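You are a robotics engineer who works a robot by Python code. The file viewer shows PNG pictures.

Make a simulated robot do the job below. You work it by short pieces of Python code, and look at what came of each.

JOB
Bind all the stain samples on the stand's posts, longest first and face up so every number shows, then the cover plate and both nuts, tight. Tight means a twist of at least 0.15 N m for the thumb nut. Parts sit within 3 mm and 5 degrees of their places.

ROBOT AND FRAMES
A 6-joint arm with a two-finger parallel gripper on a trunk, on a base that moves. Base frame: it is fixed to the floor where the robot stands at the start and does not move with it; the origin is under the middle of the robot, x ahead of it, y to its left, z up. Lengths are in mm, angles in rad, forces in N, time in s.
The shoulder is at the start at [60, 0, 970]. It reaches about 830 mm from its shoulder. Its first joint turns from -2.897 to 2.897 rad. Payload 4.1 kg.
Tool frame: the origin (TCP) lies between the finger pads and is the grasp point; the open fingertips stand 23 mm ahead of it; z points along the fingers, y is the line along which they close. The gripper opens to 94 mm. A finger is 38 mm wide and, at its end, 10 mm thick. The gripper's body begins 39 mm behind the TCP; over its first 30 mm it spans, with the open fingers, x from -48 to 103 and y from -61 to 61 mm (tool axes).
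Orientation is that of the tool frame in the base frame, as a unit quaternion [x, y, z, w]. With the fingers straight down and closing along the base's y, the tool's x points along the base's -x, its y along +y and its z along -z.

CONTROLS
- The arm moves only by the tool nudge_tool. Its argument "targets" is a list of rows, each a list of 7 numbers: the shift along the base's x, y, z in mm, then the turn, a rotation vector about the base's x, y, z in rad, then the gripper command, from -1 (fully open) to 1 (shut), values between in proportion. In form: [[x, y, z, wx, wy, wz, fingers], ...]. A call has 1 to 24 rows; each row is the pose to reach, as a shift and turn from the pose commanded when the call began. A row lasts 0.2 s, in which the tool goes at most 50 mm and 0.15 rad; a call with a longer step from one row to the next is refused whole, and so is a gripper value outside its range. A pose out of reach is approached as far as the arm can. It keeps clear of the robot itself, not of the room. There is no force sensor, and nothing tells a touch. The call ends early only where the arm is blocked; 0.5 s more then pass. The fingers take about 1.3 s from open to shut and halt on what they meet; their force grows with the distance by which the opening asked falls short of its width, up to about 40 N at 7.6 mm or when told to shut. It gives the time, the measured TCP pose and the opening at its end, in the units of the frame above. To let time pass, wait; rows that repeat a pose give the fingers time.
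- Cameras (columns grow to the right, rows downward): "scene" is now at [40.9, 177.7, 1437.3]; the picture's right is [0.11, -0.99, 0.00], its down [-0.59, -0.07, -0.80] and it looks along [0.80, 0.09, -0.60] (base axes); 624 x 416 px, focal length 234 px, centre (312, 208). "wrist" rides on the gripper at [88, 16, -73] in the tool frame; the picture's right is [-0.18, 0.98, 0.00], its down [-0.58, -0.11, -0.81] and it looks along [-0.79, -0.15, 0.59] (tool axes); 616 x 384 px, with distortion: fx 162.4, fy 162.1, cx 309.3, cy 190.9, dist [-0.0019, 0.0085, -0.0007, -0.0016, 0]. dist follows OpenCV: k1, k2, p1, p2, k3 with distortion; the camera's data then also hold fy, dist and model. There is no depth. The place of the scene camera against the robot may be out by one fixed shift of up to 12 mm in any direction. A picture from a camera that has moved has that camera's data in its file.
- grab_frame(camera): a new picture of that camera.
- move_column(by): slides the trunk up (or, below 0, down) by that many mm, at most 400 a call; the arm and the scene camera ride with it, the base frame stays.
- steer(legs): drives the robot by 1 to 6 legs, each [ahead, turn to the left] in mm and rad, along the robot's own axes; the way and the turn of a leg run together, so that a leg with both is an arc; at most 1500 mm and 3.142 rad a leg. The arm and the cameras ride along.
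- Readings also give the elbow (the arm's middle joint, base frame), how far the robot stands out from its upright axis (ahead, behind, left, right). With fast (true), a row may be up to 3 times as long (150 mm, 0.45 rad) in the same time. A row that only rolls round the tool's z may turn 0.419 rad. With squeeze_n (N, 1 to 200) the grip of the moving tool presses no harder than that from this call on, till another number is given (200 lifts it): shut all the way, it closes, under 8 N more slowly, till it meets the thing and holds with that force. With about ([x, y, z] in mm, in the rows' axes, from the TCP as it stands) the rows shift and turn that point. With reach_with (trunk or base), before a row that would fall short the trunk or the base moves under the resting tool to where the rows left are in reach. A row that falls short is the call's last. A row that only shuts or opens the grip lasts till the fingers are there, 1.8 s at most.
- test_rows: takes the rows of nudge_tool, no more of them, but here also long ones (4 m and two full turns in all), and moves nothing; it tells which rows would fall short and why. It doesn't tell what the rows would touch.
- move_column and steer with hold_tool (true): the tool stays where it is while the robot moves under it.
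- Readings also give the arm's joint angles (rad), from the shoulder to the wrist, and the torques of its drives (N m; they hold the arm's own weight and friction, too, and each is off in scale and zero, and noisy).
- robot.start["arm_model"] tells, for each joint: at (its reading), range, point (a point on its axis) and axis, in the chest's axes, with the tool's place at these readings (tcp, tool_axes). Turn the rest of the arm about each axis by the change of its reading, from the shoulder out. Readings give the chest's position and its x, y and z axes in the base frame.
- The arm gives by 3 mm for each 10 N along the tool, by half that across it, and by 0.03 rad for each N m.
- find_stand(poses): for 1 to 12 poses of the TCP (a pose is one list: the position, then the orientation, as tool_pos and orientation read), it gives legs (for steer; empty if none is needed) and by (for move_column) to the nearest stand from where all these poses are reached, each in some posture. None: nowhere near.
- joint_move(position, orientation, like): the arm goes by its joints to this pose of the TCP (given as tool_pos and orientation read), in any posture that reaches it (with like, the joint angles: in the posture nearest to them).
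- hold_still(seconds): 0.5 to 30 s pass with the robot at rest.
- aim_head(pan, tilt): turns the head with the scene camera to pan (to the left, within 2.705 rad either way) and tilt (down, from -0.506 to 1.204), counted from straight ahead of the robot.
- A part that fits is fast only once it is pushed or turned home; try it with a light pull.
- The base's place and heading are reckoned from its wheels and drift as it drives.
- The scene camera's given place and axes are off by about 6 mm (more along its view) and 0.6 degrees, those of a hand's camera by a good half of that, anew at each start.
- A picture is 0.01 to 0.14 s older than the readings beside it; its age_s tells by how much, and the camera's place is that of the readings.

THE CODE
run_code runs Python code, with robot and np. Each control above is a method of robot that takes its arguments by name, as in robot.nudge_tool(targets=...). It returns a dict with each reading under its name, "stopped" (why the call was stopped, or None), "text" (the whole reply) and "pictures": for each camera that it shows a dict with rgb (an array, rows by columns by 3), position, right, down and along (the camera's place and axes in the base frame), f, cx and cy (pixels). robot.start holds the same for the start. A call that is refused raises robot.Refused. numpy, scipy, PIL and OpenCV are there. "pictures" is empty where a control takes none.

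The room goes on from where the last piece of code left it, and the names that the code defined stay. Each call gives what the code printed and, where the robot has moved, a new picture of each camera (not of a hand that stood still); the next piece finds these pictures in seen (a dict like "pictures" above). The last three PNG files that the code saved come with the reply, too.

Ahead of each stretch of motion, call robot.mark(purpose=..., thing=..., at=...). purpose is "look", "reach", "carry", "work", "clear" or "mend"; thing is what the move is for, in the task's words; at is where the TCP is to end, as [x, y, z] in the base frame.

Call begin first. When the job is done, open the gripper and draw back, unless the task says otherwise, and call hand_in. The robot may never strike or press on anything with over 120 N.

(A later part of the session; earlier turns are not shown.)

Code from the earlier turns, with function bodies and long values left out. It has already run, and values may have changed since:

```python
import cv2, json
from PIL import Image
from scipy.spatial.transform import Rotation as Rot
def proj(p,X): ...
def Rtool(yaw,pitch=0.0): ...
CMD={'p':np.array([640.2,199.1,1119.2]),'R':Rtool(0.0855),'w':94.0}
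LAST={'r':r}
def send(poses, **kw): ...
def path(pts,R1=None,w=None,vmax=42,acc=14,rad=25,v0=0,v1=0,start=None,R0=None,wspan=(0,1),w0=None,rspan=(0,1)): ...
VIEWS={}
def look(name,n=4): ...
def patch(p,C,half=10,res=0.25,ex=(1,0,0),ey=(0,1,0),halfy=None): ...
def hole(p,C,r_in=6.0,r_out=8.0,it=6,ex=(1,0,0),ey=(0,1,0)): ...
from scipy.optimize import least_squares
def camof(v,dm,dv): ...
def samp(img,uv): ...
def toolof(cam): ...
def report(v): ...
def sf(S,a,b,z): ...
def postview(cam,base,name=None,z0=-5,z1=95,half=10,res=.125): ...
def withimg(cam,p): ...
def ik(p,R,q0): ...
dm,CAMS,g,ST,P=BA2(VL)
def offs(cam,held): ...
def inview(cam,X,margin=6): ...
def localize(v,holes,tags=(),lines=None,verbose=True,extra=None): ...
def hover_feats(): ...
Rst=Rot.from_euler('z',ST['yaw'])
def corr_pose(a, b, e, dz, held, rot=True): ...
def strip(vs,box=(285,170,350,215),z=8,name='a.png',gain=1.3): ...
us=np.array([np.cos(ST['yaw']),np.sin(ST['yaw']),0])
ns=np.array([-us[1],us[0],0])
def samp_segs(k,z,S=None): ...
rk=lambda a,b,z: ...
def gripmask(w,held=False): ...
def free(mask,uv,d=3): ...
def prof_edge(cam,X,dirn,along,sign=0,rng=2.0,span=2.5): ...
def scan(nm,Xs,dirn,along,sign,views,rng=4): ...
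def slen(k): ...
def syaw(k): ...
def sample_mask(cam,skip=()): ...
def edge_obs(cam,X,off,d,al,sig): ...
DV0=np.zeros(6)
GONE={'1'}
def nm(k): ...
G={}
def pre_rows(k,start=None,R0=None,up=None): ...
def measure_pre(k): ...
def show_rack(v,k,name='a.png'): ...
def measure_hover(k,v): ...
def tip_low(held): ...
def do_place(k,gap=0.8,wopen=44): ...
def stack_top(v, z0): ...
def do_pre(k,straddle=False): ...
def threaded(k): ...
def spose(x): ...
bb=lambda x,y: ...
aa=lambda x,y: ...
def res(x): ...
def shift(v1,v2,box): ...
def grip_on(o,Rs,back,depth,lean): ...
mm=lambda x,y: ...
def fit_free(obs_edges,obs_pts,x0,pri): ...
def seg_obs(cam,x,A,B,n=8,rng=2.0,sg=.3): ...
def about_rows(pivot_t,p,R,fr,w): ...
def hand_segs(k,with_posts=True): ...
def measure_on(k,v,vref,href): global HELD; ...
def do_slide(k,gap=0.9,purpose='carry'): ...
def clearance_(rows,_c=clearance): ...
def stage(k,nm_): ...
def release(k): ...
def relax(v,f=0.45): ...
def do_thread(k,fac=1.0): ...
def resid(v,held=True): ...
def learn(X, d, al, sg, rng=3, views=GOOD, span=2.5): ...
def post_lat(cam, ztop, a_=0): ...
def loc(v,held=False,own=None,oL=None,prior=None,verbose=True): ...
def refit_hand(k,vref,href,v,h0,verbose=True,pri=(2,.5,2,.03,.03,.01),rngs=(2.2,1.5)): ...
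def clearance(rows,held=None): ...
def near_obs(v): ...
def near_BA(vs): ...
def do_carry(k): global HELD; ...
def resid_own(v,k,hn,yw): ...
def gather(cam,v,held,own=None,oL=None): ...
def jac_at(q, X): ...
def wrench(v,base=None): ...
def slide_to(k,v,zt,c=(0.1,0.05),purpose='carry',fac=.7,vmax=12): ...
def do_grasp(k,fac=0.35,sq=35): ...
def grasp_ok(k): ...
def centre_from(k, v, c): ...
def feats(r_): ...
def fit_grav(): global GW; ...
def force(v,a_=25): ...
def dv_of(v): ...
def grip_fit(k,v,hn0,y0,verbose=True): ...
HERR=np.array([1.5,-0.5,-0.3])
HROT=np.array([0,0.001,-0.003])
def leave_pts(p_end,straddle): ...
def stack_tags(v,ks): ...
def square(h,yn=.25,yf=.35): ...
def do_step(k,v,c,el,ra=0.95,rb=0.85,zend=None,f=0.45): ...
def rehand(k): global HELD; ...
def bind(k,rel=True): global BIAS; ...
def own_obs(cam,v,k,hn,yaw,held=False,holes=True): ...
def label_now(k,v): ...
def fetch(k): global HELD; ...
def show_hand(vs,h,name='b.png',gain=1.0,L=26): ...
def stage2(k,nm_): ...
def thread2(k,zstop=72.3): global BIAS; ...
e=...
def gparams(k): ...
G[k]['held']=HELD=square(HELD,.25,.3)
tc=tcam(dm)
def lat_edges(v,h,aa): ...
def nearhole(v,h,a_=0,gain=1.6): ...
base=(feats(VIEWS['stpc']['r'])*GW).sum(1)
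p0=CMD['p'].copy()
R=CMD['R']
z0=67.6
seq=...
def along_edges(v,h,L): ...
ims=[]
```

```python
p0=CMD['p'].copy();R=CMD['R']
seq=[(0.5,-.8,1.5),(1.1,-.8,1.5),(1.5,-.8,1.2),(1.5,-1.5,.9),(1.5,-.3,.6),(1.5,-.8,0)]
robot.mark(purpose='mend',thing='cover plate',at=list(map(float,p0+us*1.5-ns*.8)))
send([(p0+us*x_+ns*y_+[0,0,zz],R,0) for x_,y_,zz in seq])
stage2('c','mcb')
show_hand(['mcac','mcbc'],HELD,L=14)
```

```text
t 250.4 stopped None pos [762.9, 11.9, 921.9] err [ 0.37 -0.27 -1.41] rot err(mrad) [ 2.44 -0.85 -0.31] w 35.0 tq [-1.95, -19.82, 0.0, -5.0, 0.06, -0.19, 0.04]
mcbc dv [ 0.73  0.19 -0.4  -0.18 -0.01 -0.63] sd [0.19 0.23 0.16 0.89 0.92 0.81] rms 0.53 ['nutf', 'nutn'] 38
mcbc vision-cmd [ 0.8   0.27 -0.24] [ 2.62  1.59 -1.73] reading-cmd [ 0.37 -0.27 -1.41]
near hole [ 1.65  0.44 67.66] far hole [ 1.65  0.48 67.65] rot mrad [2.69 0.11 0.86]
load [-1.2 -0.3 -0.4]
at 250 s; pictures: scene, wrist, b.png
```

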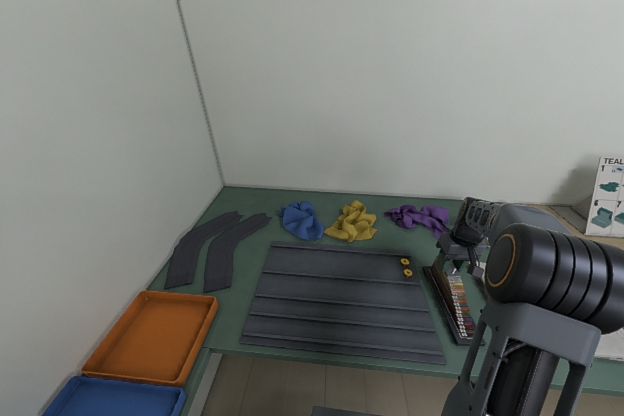

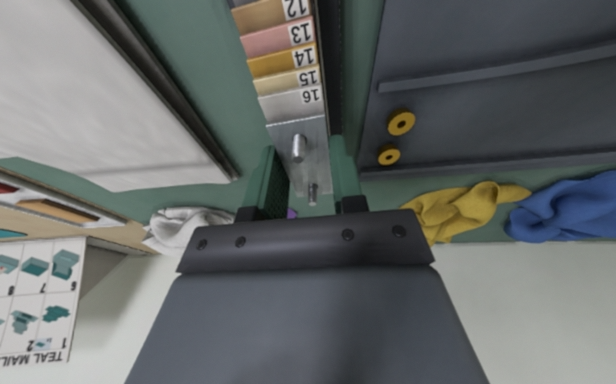

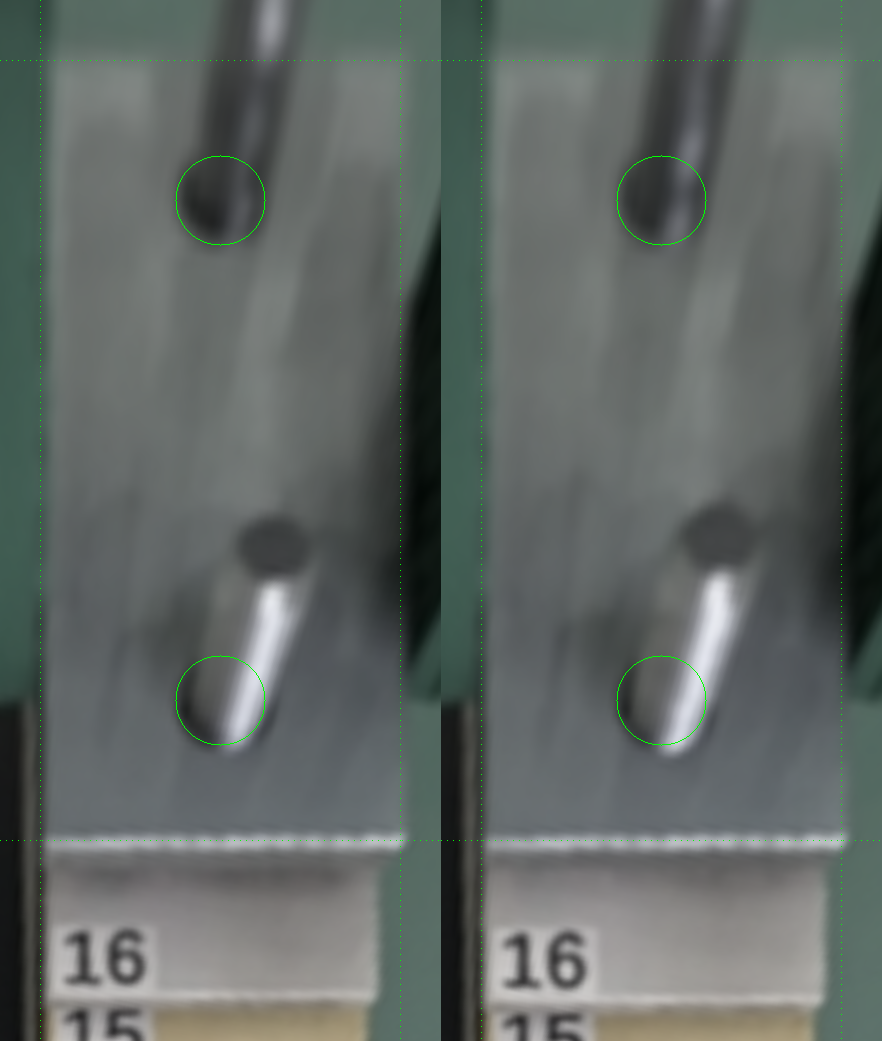

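```python
release('c')
v='relc';cam=CAMS[v]
for z in(67,68,69):
    out=[]
    for a_,sg in((-14,1),(64,-1)):
        out.append([round(e[0],2) if (e:=prof_edge(cam,sf(ST,a_,b_,z),us,ns,0,2.5,2)) else None for b_ in(-10,10)])
    for b_ in(18,-18):
        out.append([round(e[0],2) if (e:=prof_edge(cam,sf(ST,a_,b_,z),ns,us,0,2.5,2)) else None for a_ in(-8,20,55)])
    print(z,[[float(x) if x is not None else None for x in o] for o in out])
Image.fromarray(np.clip(VIEWS[v]['f32'][80:230,240:430]*1.3,0,255).astype(np.uint8)).resize((190*7,150*7),Image.BICUBIC).save('a.png')
print(LAST['r']['joint angles'],robot.start['arm_model'])
```

```text
t 251.2 stopped None pos [763.0, 12.0, 921.8] err [ 0.47 -0.17 -1.51] rot err(mrad) [ 2.44 -0.85 -0.31] w 44.1 tq [-0.77, -20.18, -0.41, -4.37, 0.0, 0.09, 0.04]
67 [[0.26, 0.1], [0.24, 0.46], [0.02, 0.21, 0.48], [0.46, -2.92, 2.73]]
68 [[-0.28, -0.44], [-1.09, -0.95], [0.02, 0.22, 0.47], [0.9, -2.46, 2.0]]
69 [[-0.81, -0.98], [-2.43, -2.35], [0.03, 0.22, 0.47], [1.38, -1.99, 2.14]]
[0.346, 0.473, 0.0, 1.604, 0.002, 1.066, -0.443] {'at': [-0.08901, -0.06894, 0.0, 1.71269, 0.0, 1.49784, 0.08901], 'range': [[-2.86234, 2.86234], [-1.46608, 2.05949], [0.0, 0.0], [0.03491, 2.56563], [-2.86234, 2.86234], [-2.00713, 2.00713], [-3.00197, 3.00197]], 'point': [[60.0, -0.1, -160.8], [60.0, -0.1, 0.1], [53.6, -0.6, 93.5], [74.6, 1.2, 314.0], [184.3, 11.0, 342.3], [411.8, 31.3, 325.5], [411.8, 31.3, 255.5]], 'axis': [[0.0, 0.0001, -1.0], [-0.0889, 0.996, 0.0001], [0.0, 0.0, 0.0], [-0.0889, 0.996, 0.0001], [0.9934, 0.0887, -0.073], [-0.0889, 0.996, 0.0], [0.0, 0.0, -1.0]], 'slides': [False, False, False, False, False, False, False], 'tcp': [411.8, 31.3, 148.5], 'tool_axes': [[-1.0, 0.0, 0.0], [0.0, 1.0, 0.0], [0.0, 0.0, -1.0]]}
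at 251 s; pictures: scene, wrist, a.png
```

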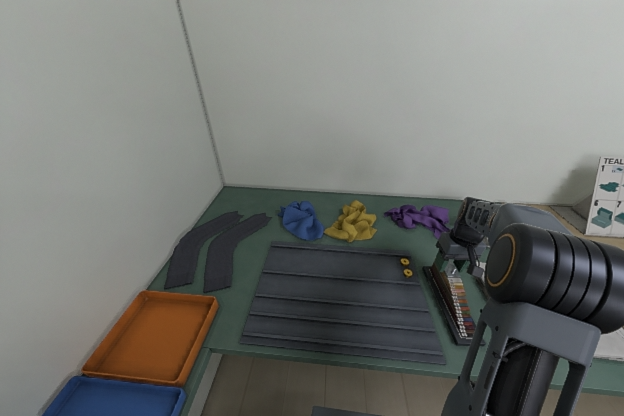

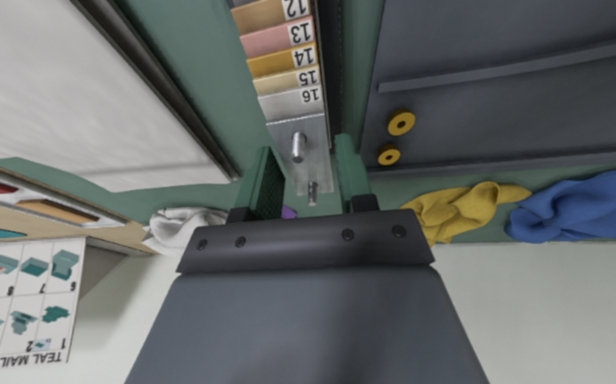

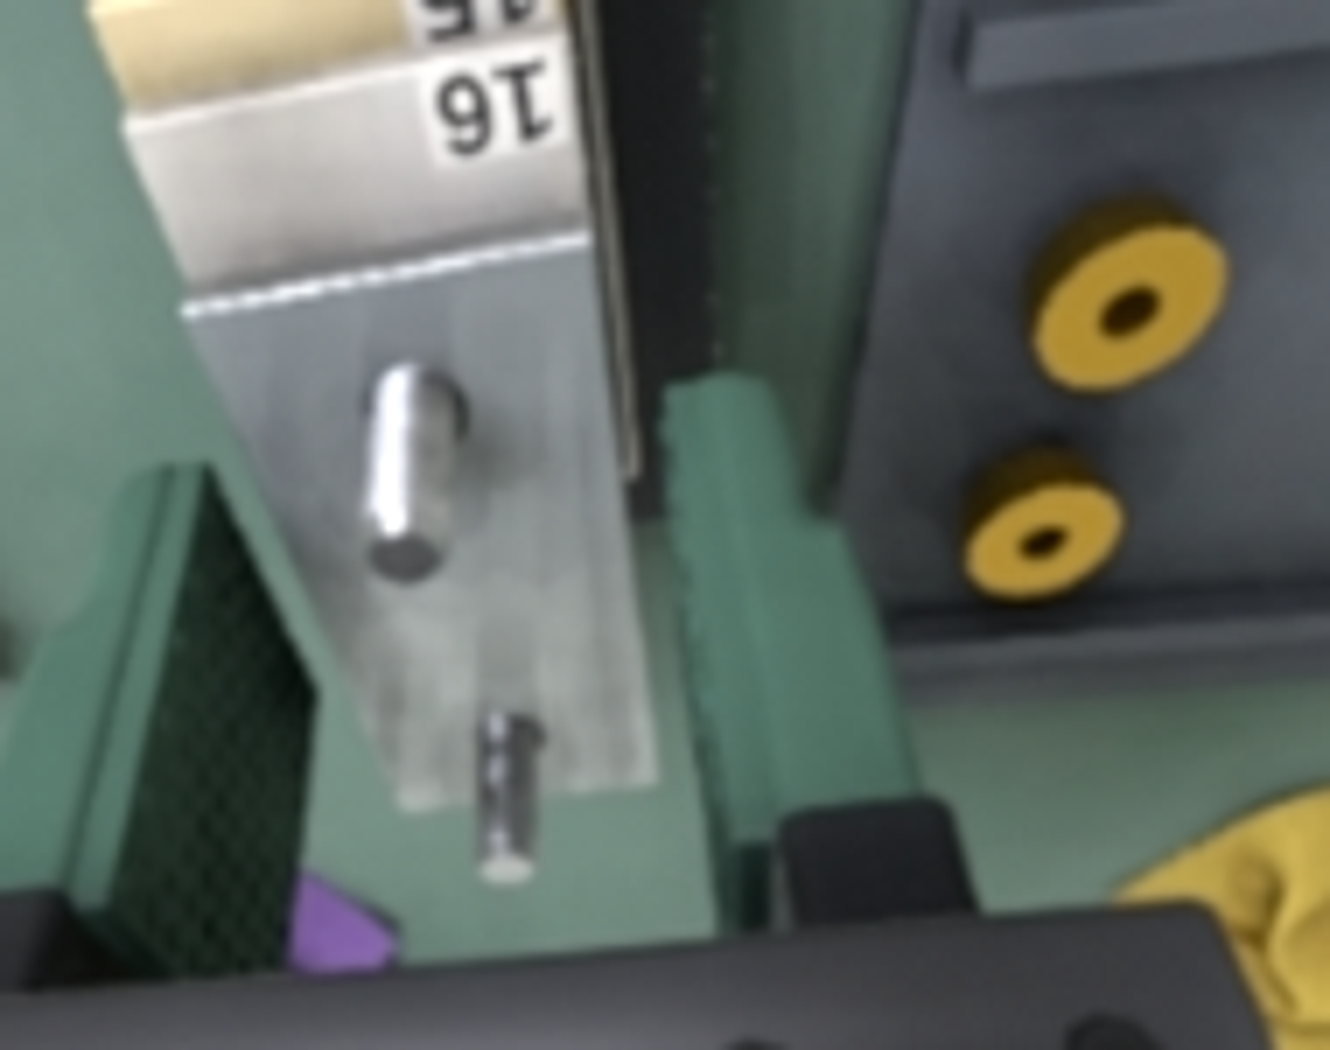

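```python
def rim_obs(cam,C,r,n=24,rng=2.0,sign=-1,mask=None,R=None):
    out=[];ex,ey=(np.array([1.,0,0]),np.array([0,1.,0])) if R is None else (R.apply([1,0,0]),R.apply([0,1,0]))
    for t in np.arange(n)*2*np.pi/n:
        d=np.cos(t)*ex+np.sin(t)*ey;al=-np.sin(t)*ex+np.cos(t)*ey;X=C+r*d
        if mask is not None and not mask(X,t): continue
        e=prof_edge(cam,X,d,al,sign,rng,min(.8,r*.1))
        if e and e[1]>.25: out.append((t,X+e[0]*d,e[0],e[1]))
    return out
def fit_circle(pts,z=None):
    Pp=np.array([p[1] for p in pts])
    f=least_squares(lambda x:(np.hypot(Pp[:,0]-x[0],Pp[:,1]-x[1])-x[2])/.15,np.r_[Pp[:,:2].mean(0),12],loss='soft_l1');return f.x,np.sqrt(np.mean(f.fun**2))*.15
for key in('nutn','nutf'):
    obs=[]
    for v in CAMS:
        c=CAMS[v]
        if v=='S1' or not inview(c,P[key],20): continue
        d=np.linalg.norm(c['position']-P[key])
        if d>200 or not free(gripmask(VIEWS[v]['r']['gripper_width']),proj(c,P[key])[0],12): continue
        pts=rim_obs(c,P[key],12.3)
        if len(pts)<22: continue
        x,rms=fit_circle(pts)
        if rms<.2: obs.append((v,c['position']-P[key],x-np.r_[P[key][:2],0],rms))
    for o in obs[::max(1,len(obs)//14)]: print(key,o[0],np.round(o[1]),o[2],round(o[3],2))
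ims=[]
for v in('relc','rel4','rel2'):
    cam=CAMS[v];im=postview(cam,np.r_[P['nutn'][:2],828]+0,z0=-12,z1=25,half=18,res=.08);ims.append(np.clip(im*1.8,0,255).astype(np.uint8))
Image.fromarray(np.hstack(ims)).save('a.png')
r_=robot.grab_frame(camera='wrist');print([k_ for k_ in r_]);print(r_['text'])
```

```text
nutn pre6 [-121.  113.   96.] [ 0.14  0.05 12.33] 0.2
nutn grip6 [-120.  115.   77.] [ 0.18 -0.36 12.32] 0.17
['stopped', 'text', 'taken', 'pictures']
taken
at 251 s; pictures: a.png
```

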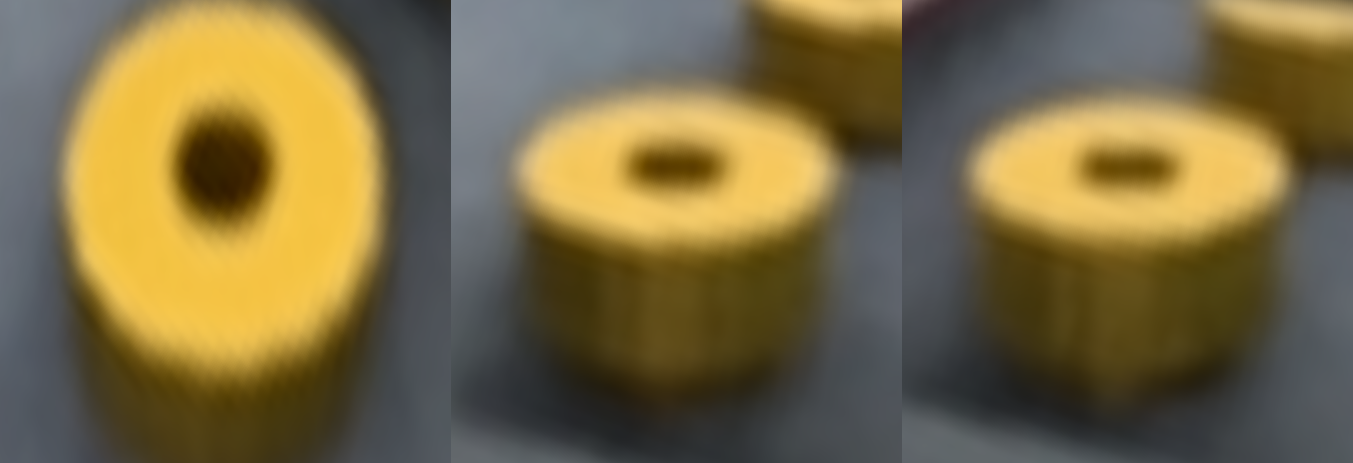

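```python
for key in('nutn','nutf'):
    for v in ['relc','hovc','thrc','rel16','hov16','rel12','rel8','rel4','hov4','pre6','grip6','pre2','pre3','pre4','pre5','pre7','pre8']:
        c=CAMS[v]
        if not inview(c,P[key],10): continue
        pts=rim_obs(c,P[key],12.3,rng=2.5)
        if len(pts)<14: continue
        x,rms=fit_circle(pts)
        d=P[key]-c['position'];d[2]=0;d/=np.linalg.norm(d);nn=np.array([-d[1],d[0],0])
        e1=prof_edge(c,P[key]+12.3*nn,nn,d,-1,2,.8);e2=prof_edge(c,P[key]-12.3*nn,-nn,d,-1,2,.8)
        print(key,v,np.round(c['position']-P[key]),x-np.r_[P[key][:2],0],round(rms,2),len(pts),'width',round(24.6+e1[0]+e2[0],2) if e1 and e2 else None)
# nut height from low views
for v in('rel2','rel4','rel6','grip6','grip2'):
    c=CAMS[v];key='nutn'
    if not inview(c,P[key],10): continue
    d=P[key]-c['position'];d[2]=0;d/=np.linalg.norm(d);nn=np.array([-d[1],d[0],0])
    zs=np.arange(-18,3,1.);X=P[key]-12.6*d+np.outer(zs,[0,0,1]);pr=np.mean([samp(c['f32'],proj(c,X+o*nn)[None])[0] for o in(-2,-1,0,1,2)],0)
    print(v,[(int(z),int(p[0]-p[2])) for z,p in zip(zs,pr)])
# finger outline: front face x=+19 of the +y finger and the -y finger
c=withimg(tc,VIEWS['relc'])
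im,A,B=patch(c,[19,0,-5],half=35,halfy=55,res=.1,ex=(0,0,1),ey=(0,1,0));im=np.clip(im*1.5,0,255).astype(np.uint8).copy()
for y in range(-50,51,10): cv2.line(im,(550+y*10,680),(550+y*10,700),(255,255,0),1);cv2.putText(im,str(y),(540+y*10,675),0,.4,(255,255,0),1)
for z in range(-40,31,10): cv2.line(im,(0,400+z*10),(20,400+z*10),(255,255,0),1);cv2.putText(im,str(z),(22,404+z*10),0,.4,(255,255,0),1)
Image.fromarray(im).save('a.png')
```

```text
nutn relc [-95. -94. 154.] [-0.09  0.14 12.34] 0.11 24 width 24.74
nutn hovc [-96. -93. 181.] [-0.22  0.1  12.3 ] 0.12 24 width 24.67
nutn thrc [-97. -95. 159.] [-0.11  0.09 12.32] 0.1 24 width 24.75
nutn rel16 [-107.  -96.  149.] [-0.08  0.1  12.29] 0.1 24 width 24.55
nutn hov16 [-107.  -96.  180.] [-0.18  0.06 12.25] 0.12 24 width 24.6
nutn rel12 [-137. -102.  133.] [ 0.05  0.11 12.24] 0.16 24 width 24.8
nutn rel8 [-173. -109.  109.] [ 0.21  0.09 12.22] 0.23 24 width 24.3
nutn rel4 [-173. -105.   93.] [ 0.34  0.25 12.27] 0.21 24 width 24.59
nutn hov4 [-173. -109.  168.] [ 0.21  0.09 12.21] 0.11 24 width 24.48
nutn pre6 [-121.  113.   96.] [ 0.14  0.05 12.33] 0.2 24 width 24.82
nutn grip6 [-120.  115.   77.] [ 0.18 -0.36 12.32] 0.17 24 width 24.57
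nutn pre3 [-111.   59.  101.] [ 0.21  0.   12.44] 1.22 24 width 24.52
nutn pre4 [-138.  274.   99.] [ 0.12 -0.06 12.2 ] 0.35 24 width 24.38
nutn pre7 [-143.  330.   98.] [ 0.56 -0.27 12.27] 0.98 19 width None
nutn pre8 [-132.  222.   98.] [ 0.39 -0.41 12.36] 0.22 24 width 24.72
nutf relc [-140.  -99.  154.] [-0.27  0.1  12.25] 0.15 24 width 24.8
nutf hovc [-141.  -98.  181.] [-0.2   0.07 12.25] 0.12 24 width 24.66
nutf thrc [-142. -100.  159.] [-0.26  0.02 12.21] 0.15 24 width 24.44
nutf rel16 [-152. -101.  149.] [-0.12 -0.01 12.21] 0.13 24 width 24.67
nutf hov16 [-151. -101.  180.] [-0.31  0.06 12.26] 0.13 24 width 24.52
nutf rel12 [-182. -107.  133.] [ 0.12  0.1  12.25] 0.2 24 width 24.37
nutf rel8 [-218. -114.  109.] [ 0.12 -0.02 12.13] 0.34 24 width 23.13
nutf rel4 [-218. -110.   93.] [ 0.01  0.54 12.08] 0.94 24 width 21.59
nutf hov4 [-218. -114.  168.] [-0.04  0.14 12.2 ] 0.19 24 width 24.4
nutf pre6 [-165.  108.   96.] [-0.28 -0.51 11.77] 0.63 24 width 21.91
nutf grip6 [-165.  110.   77.] [ 0.11 -0.41 12.31] 0.28 24 width 24.11
nutf pre2 [-197.  378.   96.] [ 0.05 -0.28 12.75] 0.79 21 width 23.22
nutf pre4 [-183.  269.   99.] [ 0.2  -0.1  12.58] 0.7 24 width 24.09
nutf pre5 [-203.  435.   98.] [ 0.69  0.6  11.9 ] 1.35 22 width 20.91
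nutf pre7 [-188.  325.   98.] [ 0.65 -0.56 12.58] 0.7 24 width 23.54
nutf pre8 [-177.  217.   98.] [ 0.64 -0.56 12.57] 0.49 24 width 24.41
rel2 [(-18, -5), (-17, -5), (-16, -4), (-15, -3), (-14, 0), (-13, 6), (-12, 13), (-11, 21), (-10, 28), (-9, 33), (-8, 35), (-7, 37), (-6, 38), (-5, 38), (-4, 40), (-3, 42), (-2, 46), (-1, 53), (0, 62), (1, 70), (2, 73)]
rel4 [(-18, -4), (-17, -4), (-16, -3), (-15, -2), (-14, 0), (-13, 5), (-12, 13), (-11, 21), (-10, 28), (-9, 33), (-8, 36), (-7, 38), (-6, 39), (-5, 40), (-4, 40), (-3, 42), (-2, 46), (-1, 53), (0, 62), (1, 72), (2, 77)]
rel6 [(-18, -3), (-17, -3), (-16, -3), (-15, -2), (-14, 0), (-13, 1), (-12, 6), (-11, 13), (-10, 21), (-9, 28), (-8, 33), (-7, 36), (-6, 37), (-5, 38), (-4, 39), (-3, 42), (-2, 46), (-1, 54), (0, 64), (1, 74), (2, 80)]
grip6 [(-18, -12), (-17, -11), (-16, -11), (-15, -9), (-14, -7), (-13, -3), (-12, 4), (-11, 13), (-10, 22), (-9, 28), (-8, 30), (-7, 32), (-6, 32), (-5, 32), (-4, 33), (-3, 34), (-2, 37), (-1, 47), (0, 65), (1, 84), (2, 93)]
at 251 s; pictures: a.png
```

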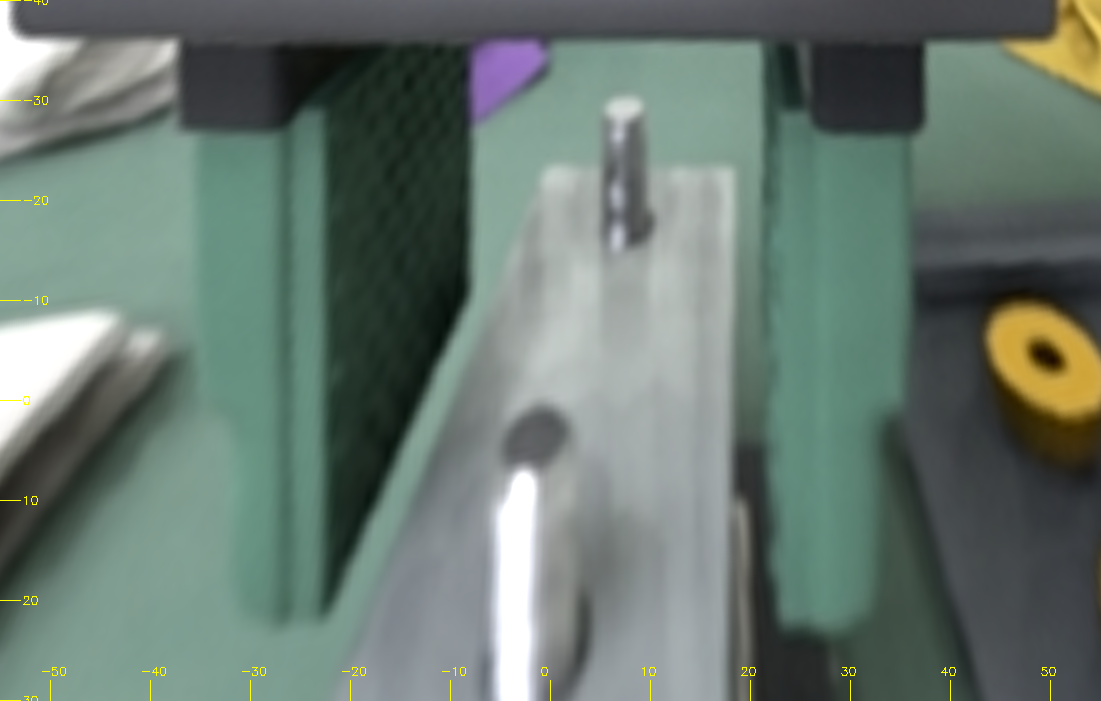

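```python
NUT={}
def nut_pose(top,depth,yaw=None):
    R=Rtool(ST['yaw'] if yaw is None else yaw,0);return np.array(top,float)-[0,0,depth]-R.apply([0,0,23]),R
def stack_clear(rows,extra=()):
    # least gap between hand and posts, stack and the nuts already on
    pts=[sf(ST,a,b,z) for a in np.arange(-14,64.1,3) for b in(-18.5,-9,0,9,18.5) for z in(67.5,50,30)]
    pts+=[sf(ST,a+4*np.cos(t),4*np.sin(t),z) for a in(0,50) for z in np.arange(69,87.1,3) for t in np.arange(8)*np.pi/4]
    pts+=[sf(ST,a+13*np.cos(t),13*np.sin(t),z) for a in extra for z in(68,73,79.5) for t in np.arange(16)*np.pi/8]
    pts=np.array(pts);prev=(CMD['p'],CMD['R'],CMD['w']);out=[]
    for row in rows:
        m=1e9
        for f in(.25,.5,.75,1):
            p=prev[0]+(row[0]-prev[0])*f;R=Rot.from_rotvec(f*(row[1]*prev[1].inv()).as_rotvec())*prev[1];w=row[2] if row[2]>0 else 25;X=R.inv().apply(pts-p)
            for lo,hi in(([-19,w/2,1],[19,w/2+10.5,23]),([-19,-w/2-10.5,1],[19,-w/2,23]),([-19,w/2,-39],[19,w/2+15,2]),([-19,-w/2-15,-39],[19,-w/2,2]),([-48,-61,-110],[103,61,-39])):
                m=min(m,np.linalg.norm(np.maximum(np.maximum(np.array(lo)-X,X-np.array(hi)),0),axis=1).min())
        out.append(round(float(m),1));prev=row
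    return out
p,R=nut_pose(P['nutn'],-12);p=p-np.array([.5,-.3,-.5])
up=np.r_[CMD['p'][:2],ST['z']+87+14+23]
rows=path([up,np.r_[p[:2],up[2]],p],R,w=36,w0=44,vmax=40,acc=11,rad=[14,42],wspan=(.35,.8))
print(stack_clear(rows),len(rows),p)
assert min(stack_clear(rows))>2.5
robot.mark(purpose='reach',thing='thumb nut',at=list(map(float,p-[0,0,21])))
send(rows);look('pren1',4);cam=loc('pren1');pt,Rt=toolof(cam)
print('nut in tool',Rt.inv().apply(P['nutn']-pt))
Image.fromarray(np.clip(VIEWS['pren1']['f32'][80:230,210:400]*1.3,0,255).astype(np.uint8)).resize((190*6,150*6),Image.BICUBIC).save('a.png')
```

```text
[3.5, 12.5, 11.7, 14.1, 36.0, 36.7, 25.7, 18.3] 8 [770.09 109.58 875.12]
t 253.2 stopped None pos [769.6, 112.0, 873.3] err [-0.49  2.42 -1.82] rot err(mrad) [-3.98 -0.36  1.27] w 36.3 tq [-1.4, -20.19, -0.29, -4.28, 0.05, -0.03, 0.04]
pren1 dv [ 0.35  0.47 -1.05  0.42  0.05 -0.68] sd [0.15 0.18 0.28 1.02 0.97 0.74] rms 0.73 ['nutf', 'nutn'] 32
pren1 vision-cmd [ 0.18  1.5  -2.16] [-3.74  1.02 -0.16] reading-cmd [-0.49  2.42 -1.82]
nut in tool [-0.04 -1.72 33.35]
at 253 s; pictures: scene, wrist, a.png
```

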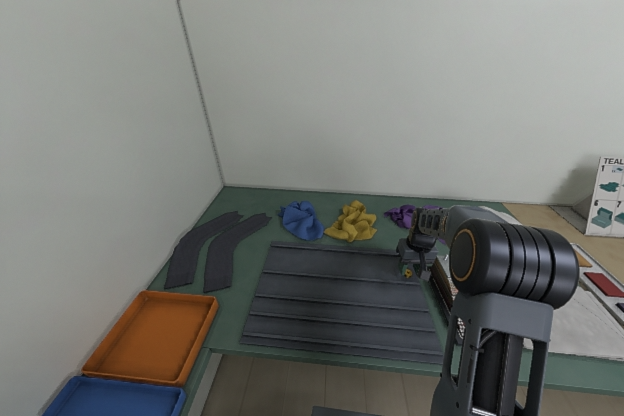

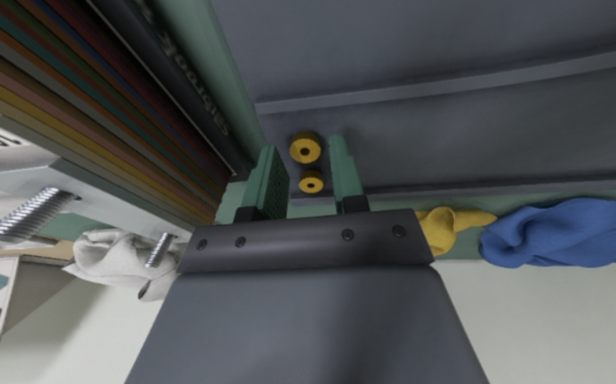

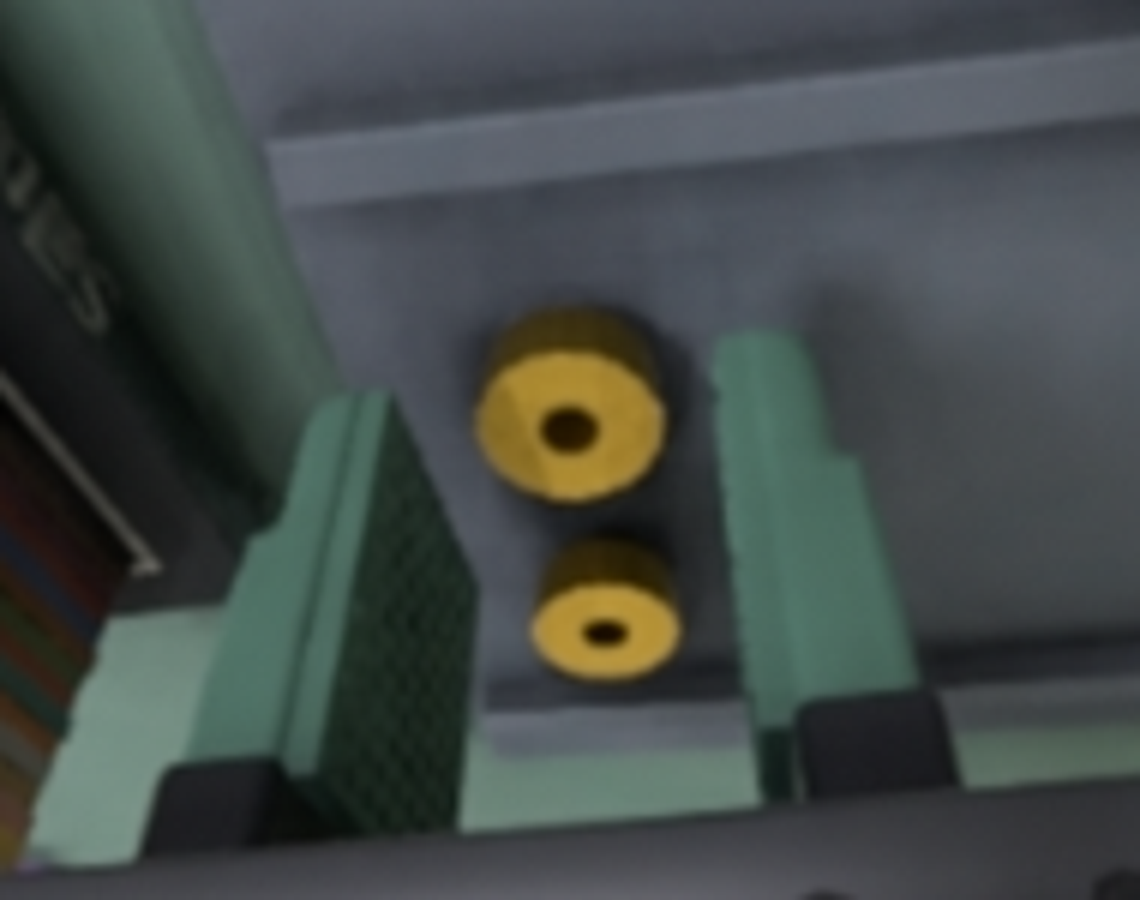

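```python
cam=CAMS['pren1']
im,A,B=patch(cam,sf(ST,0,18,42),half=50,halfy=75,res=.1,ex=(0,0,-1),ey=-us);im=np.clip(255*(im.clip(0)/255)**.6,0,255).astype(np.uint8).copy()
for z in range(0,91,4): cv2.line(im,(0,(92-z)*10),(14,(92-z)*10),(255,255,0),1);cv2.putText(im,str(z),(16,(92-z)*10+4),0,.4,(255,255,0),1)
Image.fromarray(im).save('a.png')
ims=[]
for a_ in(0,50):
    im=np.clip(postview(cam,sf(ST,a_,0,0),z0=60,z1=92,half=9,res=.04)*1.3,0,255).astype(np.uint8).copy()
    for z in range(62,91,2): cv2.line(im,(0,(92-z)*25),(14,(92-z)*25),(255,255,0),1);cv2.putText(im,str(z),(16,(92-z)*25+4),0,.4,(255,255,0),1)
    ims.append(im)
Image.fromarray(np.hstack(ims)).save('b.png')
for v in('pren1',):
    for key in('nutn','nutf'):
        pts=rim_obs(cam,P[key],12.3,rng=2.5);x,rms=fit_circle(pts);print(key,x-np.r_[P[key][:2],0],rms)
```

```text
nutn [-0.04  0.08 12.31] 0.12295750792788189
nutf [-0.12  0.08 12.26] 0.135420495470141
at 253 s; pictures: a.png, b.png
```

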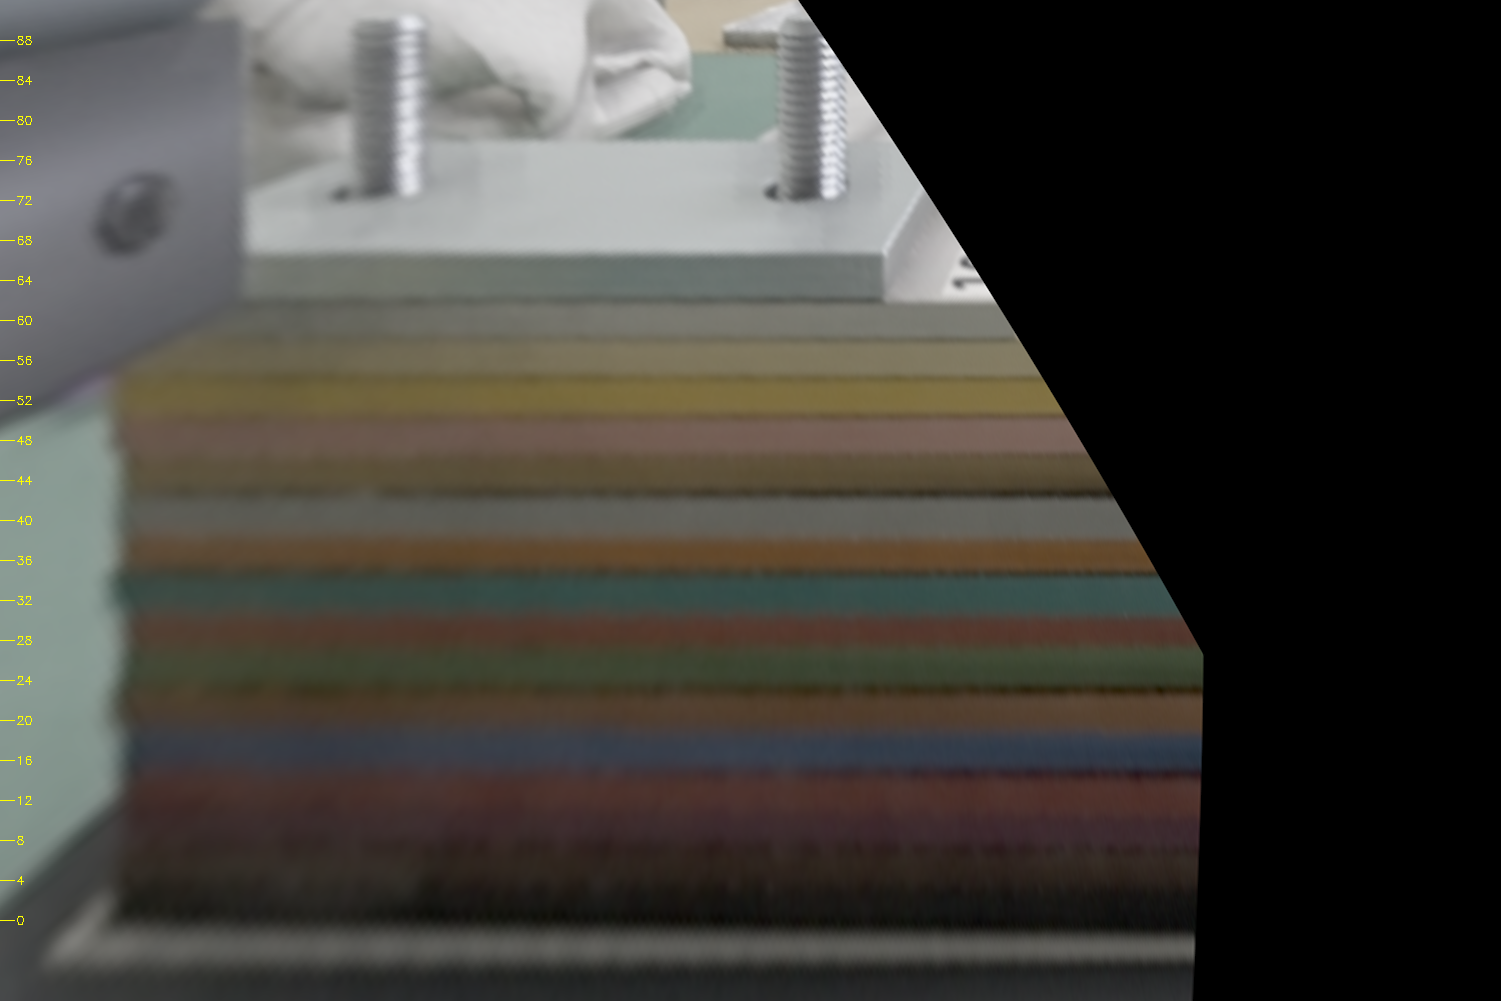

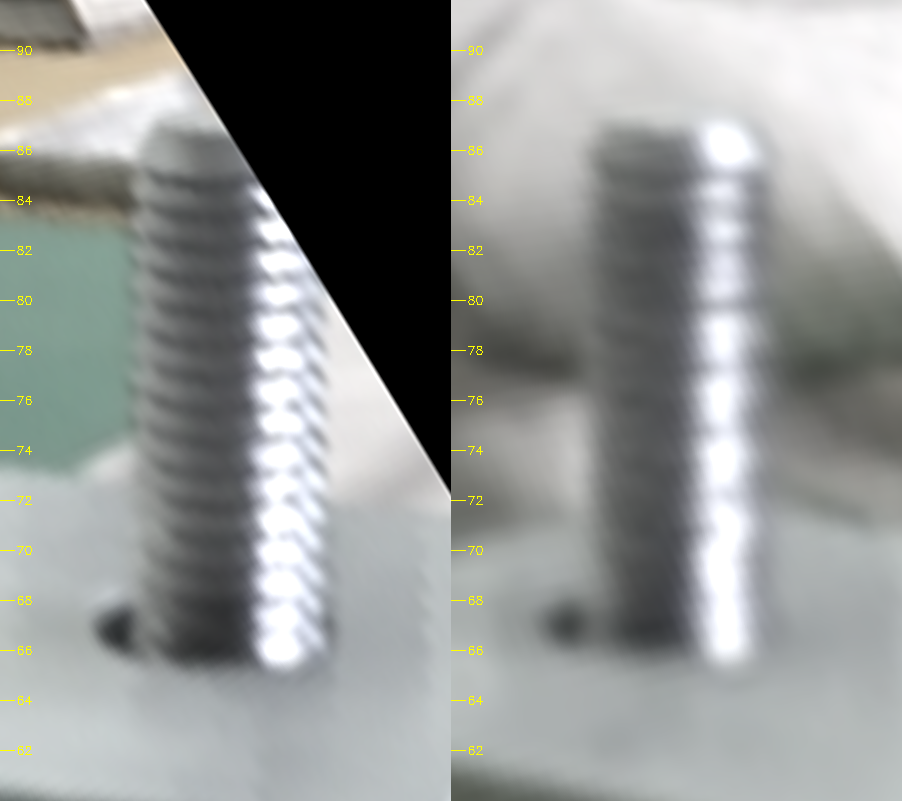

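```python
def nut_in_hand(v,C0,verbose=True,r0=12.3):
    # nut's top centre in the tool frame, height taken from C0
    c=withimg(tc,VIEWS[v]);pts=rim_obs(c,np.array(C0,float),r0,n=36,rng=2.0,mask=lambda X,t:abs(np.sin(t))<.9)
    x,rms=fit_circle(pts);b=hole(c,np.r_[x[:2],C0[2]],5.2,7)
    if verbose: print(v,'rim',x,'rms %.2f'%rms,len(pts),'bore',b[0],b[2])
    return x
def grab_nut(key,v,tag,depth=9.0,fac=.55):
    pt,Rt=toolof(CAMS[v]);perr=pt-CMD['p'];rerr=(Rt*CMD['R'].inv()).as_rotvec()
    p,R=nut_pose(P[key],depth);robot.mark(purpose='reach',thing='thumb nut',at=list(map(float,p)))
    pc=p-fac*perr;Rc=Rot.from_rotvec(-fac*rerr)*R;p0=CMD['p'].copy();R0=CMD['R'];rv=(Rc*R0.inv()).as_rotvec()
    rows=[(p0+(pc-p0)*np.array([min(1,f*1.6),min(1,f*1.6),f]),Rot.from_rotvec(rv*min(1,f*1.6))*R0,36) for f in(.3,.68,.92,1)]
    send(rows+[(pc,Rc,0)],squeeze_n=35)
    GONE.add(key);look(tag,6);cam=loc(tag);pt,Rt=toolof(cam);h=Rt.inv().apply(P[key]-pt);print('by map',h,'tilt',1e3*(Rt*R.inv()).as_rotvec())
    x=nut_in_hand(tag,h);return h,x
h,x=grab_nut('nutn','pren1','gripn1')
Image.fromarray(np.clip(VIEWS['gripn1']['f32'][100:230,230:390]*1.5,0,255).astype(np.uint8)).resize((160*7,130*7),Image.BICUBIC).save('a.png')
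```

```text
t 255.3 stopped None pos [771.8, 108.7, 853.0] err [ 1.31  0.25 -1.81] rot err(mrad) [ 1.75  2.91 -0.8 ] w 23.8 tq [-1.11, -20.02, 0.07, -4.21, 0.09, 0.07, 0.02]
gripn1 dv [ 1.14  1.02 -0.45  0.3  -0.01 -0.22] sd [0.45 0.39 0.72 0.96 1.   0.75] rms 0.69 [] 28
gripn1 vision-cmd [ 0.93  0.73 -1.71] [2.75 3.42 0.11] reading-cmd [ 1.31  0.25 -1.81]
by map [ 0.77  0.17 13.48] tilt [4.8  2.86 0.19]
gripn1 rim [ 0.72  0.18 12.26] rms 0.26 26 bore [ 0.71  0.05 13.48] 8.158709
at 255 s; pictures: scene, wrist, a.png
```

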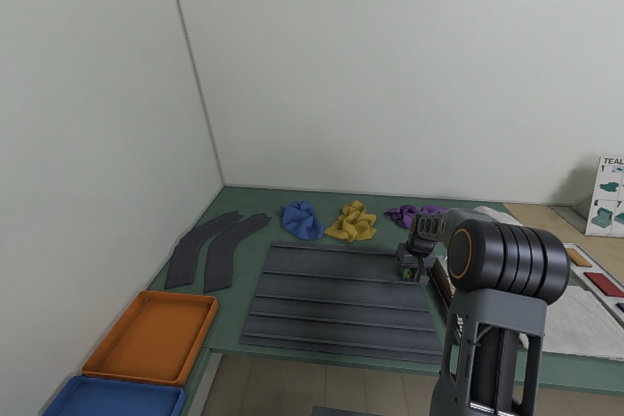

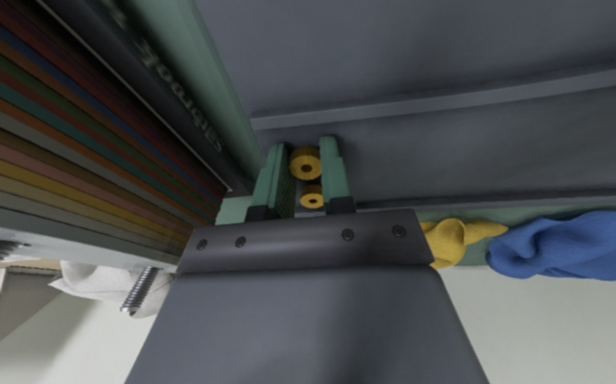

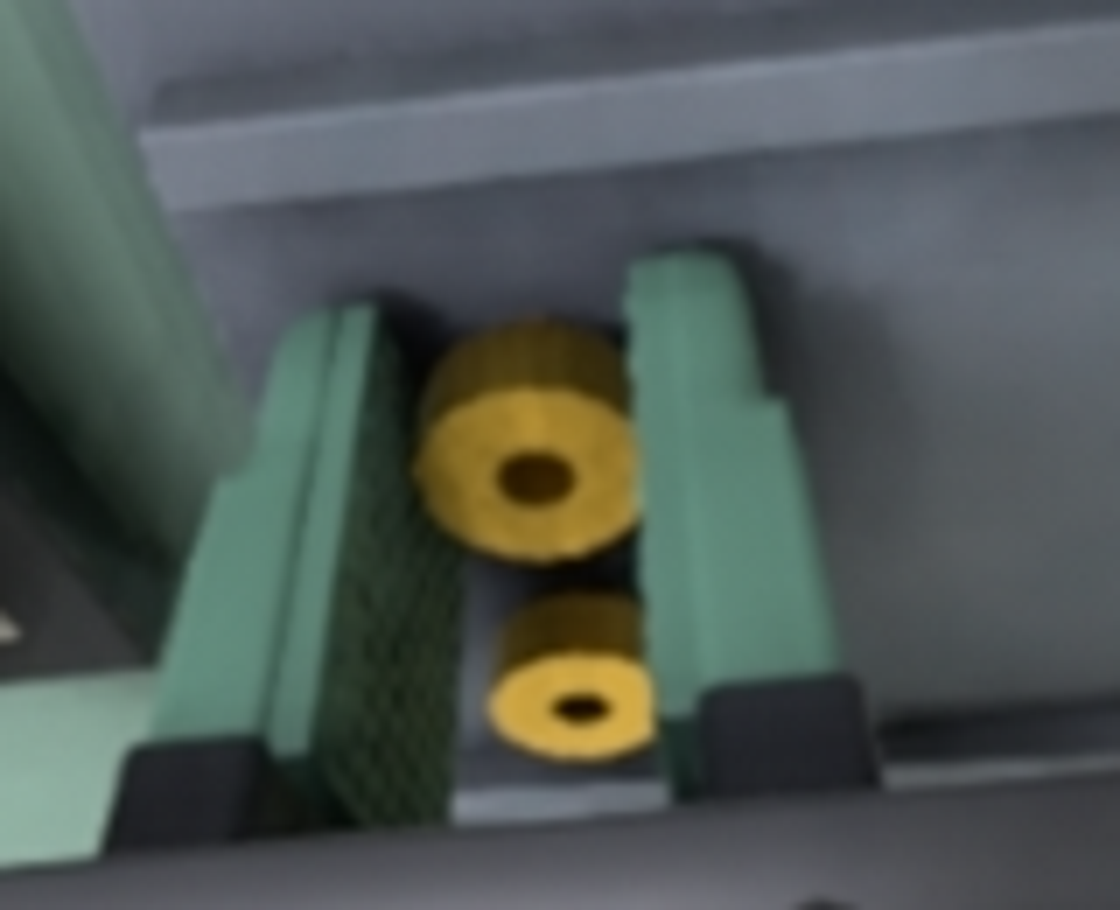

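```python
def loc2(v,extra,held=False,oL=None,verbose=True,x0=None,rails=True,pri=(.9,.9,.9,.001,.001,.001)):
    # extra(cam) -> (points [(name,X,uv,sig)], lines [(X,uv,n,sig)])
    x=np.array(DV0 if x0 is None else x0,float)
    for it in range(3):
        cam=camof(v,dm,x);pts,L=gather(cam,v,held,None,oL) if rails else ([],[]);pts=[p_+(.15,) for p_ in pts];ep,eL=extra(cam);pts+=ep;L=L+eL
        def res(x):
            c=camof(v,dm,x);e=[(x-DV0)/pri]
            if pts: e.append(((proj(c,[p_[1] for p_ in pts])-[p_[2] for p_ in pts])/np.array([p_[3] for p_ in pts])[:,None]).ravel())
            if L: e.append(((proj(c,[l[0] for l in L])-[l[1] for l in L])*[l[2] for l in L]).sum(1)/[l[3] for l in L])
            return np.concatenate(e)
        f=least_squares(res,x,loss='soft_l1',f_scale=1.2,x_scale=[1,1,1,.002,.002,.002]);x=f.x
    cam=camof(v,dm,x);CAMS[v]=cam;k6=np.array([1,1,1,1e3,1e3,1e3])
    if verbose: print(v,'dv',x*k6,'sd',np.sqrt(np.diag(np.linalg.inv(f.jac.T@f.jac)))*k6,'rms %.2f'%np.sqrt(np.mean(f.fun**2)),[p_[0] for p_ in pts],len(L),len(eL));report(v)
    return cam
print(DV0)
def rim_lines(cam,C,r=12.3,n=24,sig=.2,mask=None):
    out=[]
    for t,X,e,q in rim_obs(cam,C,r,n=n,rng=2.0,mask=mask):
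        d=np.array([np.cos(t),np.sin(t),0]);out.append(edge_obs(cam,C+r*d,e,d,np.array([-d[1],d[0],0]),sig))
    return out
def ex1(cam):
    m=lambda X,t:np.sin(t-ST['yaw'])<.6
    C,uv,dia=hole(cam,P['nutf'],5.2,7)
    return [('f',P['nutf'],uv,.2)],rim_lines(cam,P['nutf'],12.27,mask=m)+rim_lines(cam,P['nutn'],12.3,sig=.3,mask=lambda X,t:abs(np.sin(t-ST['yaw']))<.6)
cam=loc2('gripn1',ex1);pt,Rt=toolof(cam);h=Rt.inv().apply(P['nutn']-pt);print(h);x=nut_in_hand('gripn1',h)
```

```text
[0. 0. 0. 0. 0. 0.]
gripn1 dv [ 1.27  0.75 -0.63  0.26  0.01 -0.5 ] sd [0.11 0.17 0.19 0.95 0.95 0.76] rms 0.77 ['f'] 55 27
gripn1 vision-cmd [ 1.06  0.44 -1.89] [ 2.71  3.44 -0.17] reading-cmd [ 1.31  0.25 -1.81]
[ 0.85  0.49 13.3 ]
gripn1 rim [ 0.89  0.22 12.23] rms 0.26 26 bore [ 0.89  0.09 13.3 ] 8.144602
at 255 s; pictures: none, as the robot has not moved
```

```python
NH=np.array([0.87,0.18,13.3]);NHT=11.7
print(HERR,HROT)
def over_post(a_,zbot,h,yaw=None,c=(-.25,.15)):
    R=Rtool(ST['yaw'] if yaw is None else yaw,0);return sf(ST,a_+c[0],c[1],zbot+NHT)-R.apply(h),R
def nut_offs(v,a_,h):
    pt,Rt=toolof(CAMS[v]);b=Rst.inv().apply(pt+Rt.apply(h+[0,0,NHT])-sf(ST,a_,0,0));ax=Rst.inv().apply(Rt.apply([0,0,-1]))
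    print('nut bottom',b,'axis tilt mrad',1e3*ax[:2]);return b,ax
def carry_nut(a_,h,tag,extra=()):
    p,R=over_post(a_,91,h);robot.mark(purpose='carry',thing='thumb nut',at=list(map(float,p-[0,0,5])))
    p=p-HERR;R=Rot.from_rotvec(-HROT)*R;top=p+[0,0,13];up=np.r_[CMD['p'][:2],top[2]]
    rows=path([up,top,p],R,w=0,w0=0,vmax=42,acc=11,rad=[48,14],rspan=(.12,.85));rows=rows[:-1]+[(p+[0,0,2.5],R,0),(p,R,0)]
    cl=stack_clear(rows,extra);print(cl,[np.round(Rst.inv().apply(r_[0]-sf(ST,0,0,25))).tolist() for r_ in rows]);assert min(cl)>4
    send(rows);look(tag,6)
carry_nut(0,NH,'hovn1')
cam=loc('hovn1');x=nut_in_hand('hovn1',NH);nut_offs('hovn1',0,NH)
Image.fromarray(np.clip(VIEWS['hovn1']['f32'][80:220,230:390]*1.3,0,255).astype(np.uint8)).resize((160*7,140*7),Image.BICUBIC).save('a.png')
```

```text
[ 1.5 -0.5 -0.3] [ 0.  0. -0.]
[13.7, 14.9, 29.8, 47.0, 29.8, 19.3, 16.6, 11.7, 10.0] [[47.0, 93.0, 4.0], [47.0, 93.0, 25.0], [47.0, 93.0, 56.0], [41.0, 82.0, 93.0], [24.0, 49.0, 104.0], [10.0, 21.0, 104.0], [1.0, 4.0, 101.0], [-1.0, 1.0, 94.0], [-1.0, 1.0, 91.0]]
t 257.4 stopped None pos [739.2, 8.5, 950.9] err [-0.86 -0.29 -1.43] rot err(mrad) [ 3.98  1.37 -3.72] w 23.8 tq [-1.64, -19.14, -0.04, -4.64, -0.07, -0.06, 0.07]
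hovn1 dv [ 1.67  0.4   0.13 -0.16  0.27 -0.47] sd [0.23 0.25 0.18 0.89 0.94 0.7 ] rms 0.58 ['nutf'] 45
hovn1 vision-cmd [-0.03 -0.35 -0.75] [ 1.81  1.55 -4.1 ] reading-cmd [-0.86 -0.29 -1.43]
hovn1 rim [ 0.32  0.42 12.76] rms 0.77 21 bore [ 0.88  0.15 13.3 ] 8.126044
nut bottom [-1.73  0.62 90.55] axis tilt mrad [ 0.21 -1.87]
at 257 s; pictures: scene, wrist, a.png
```

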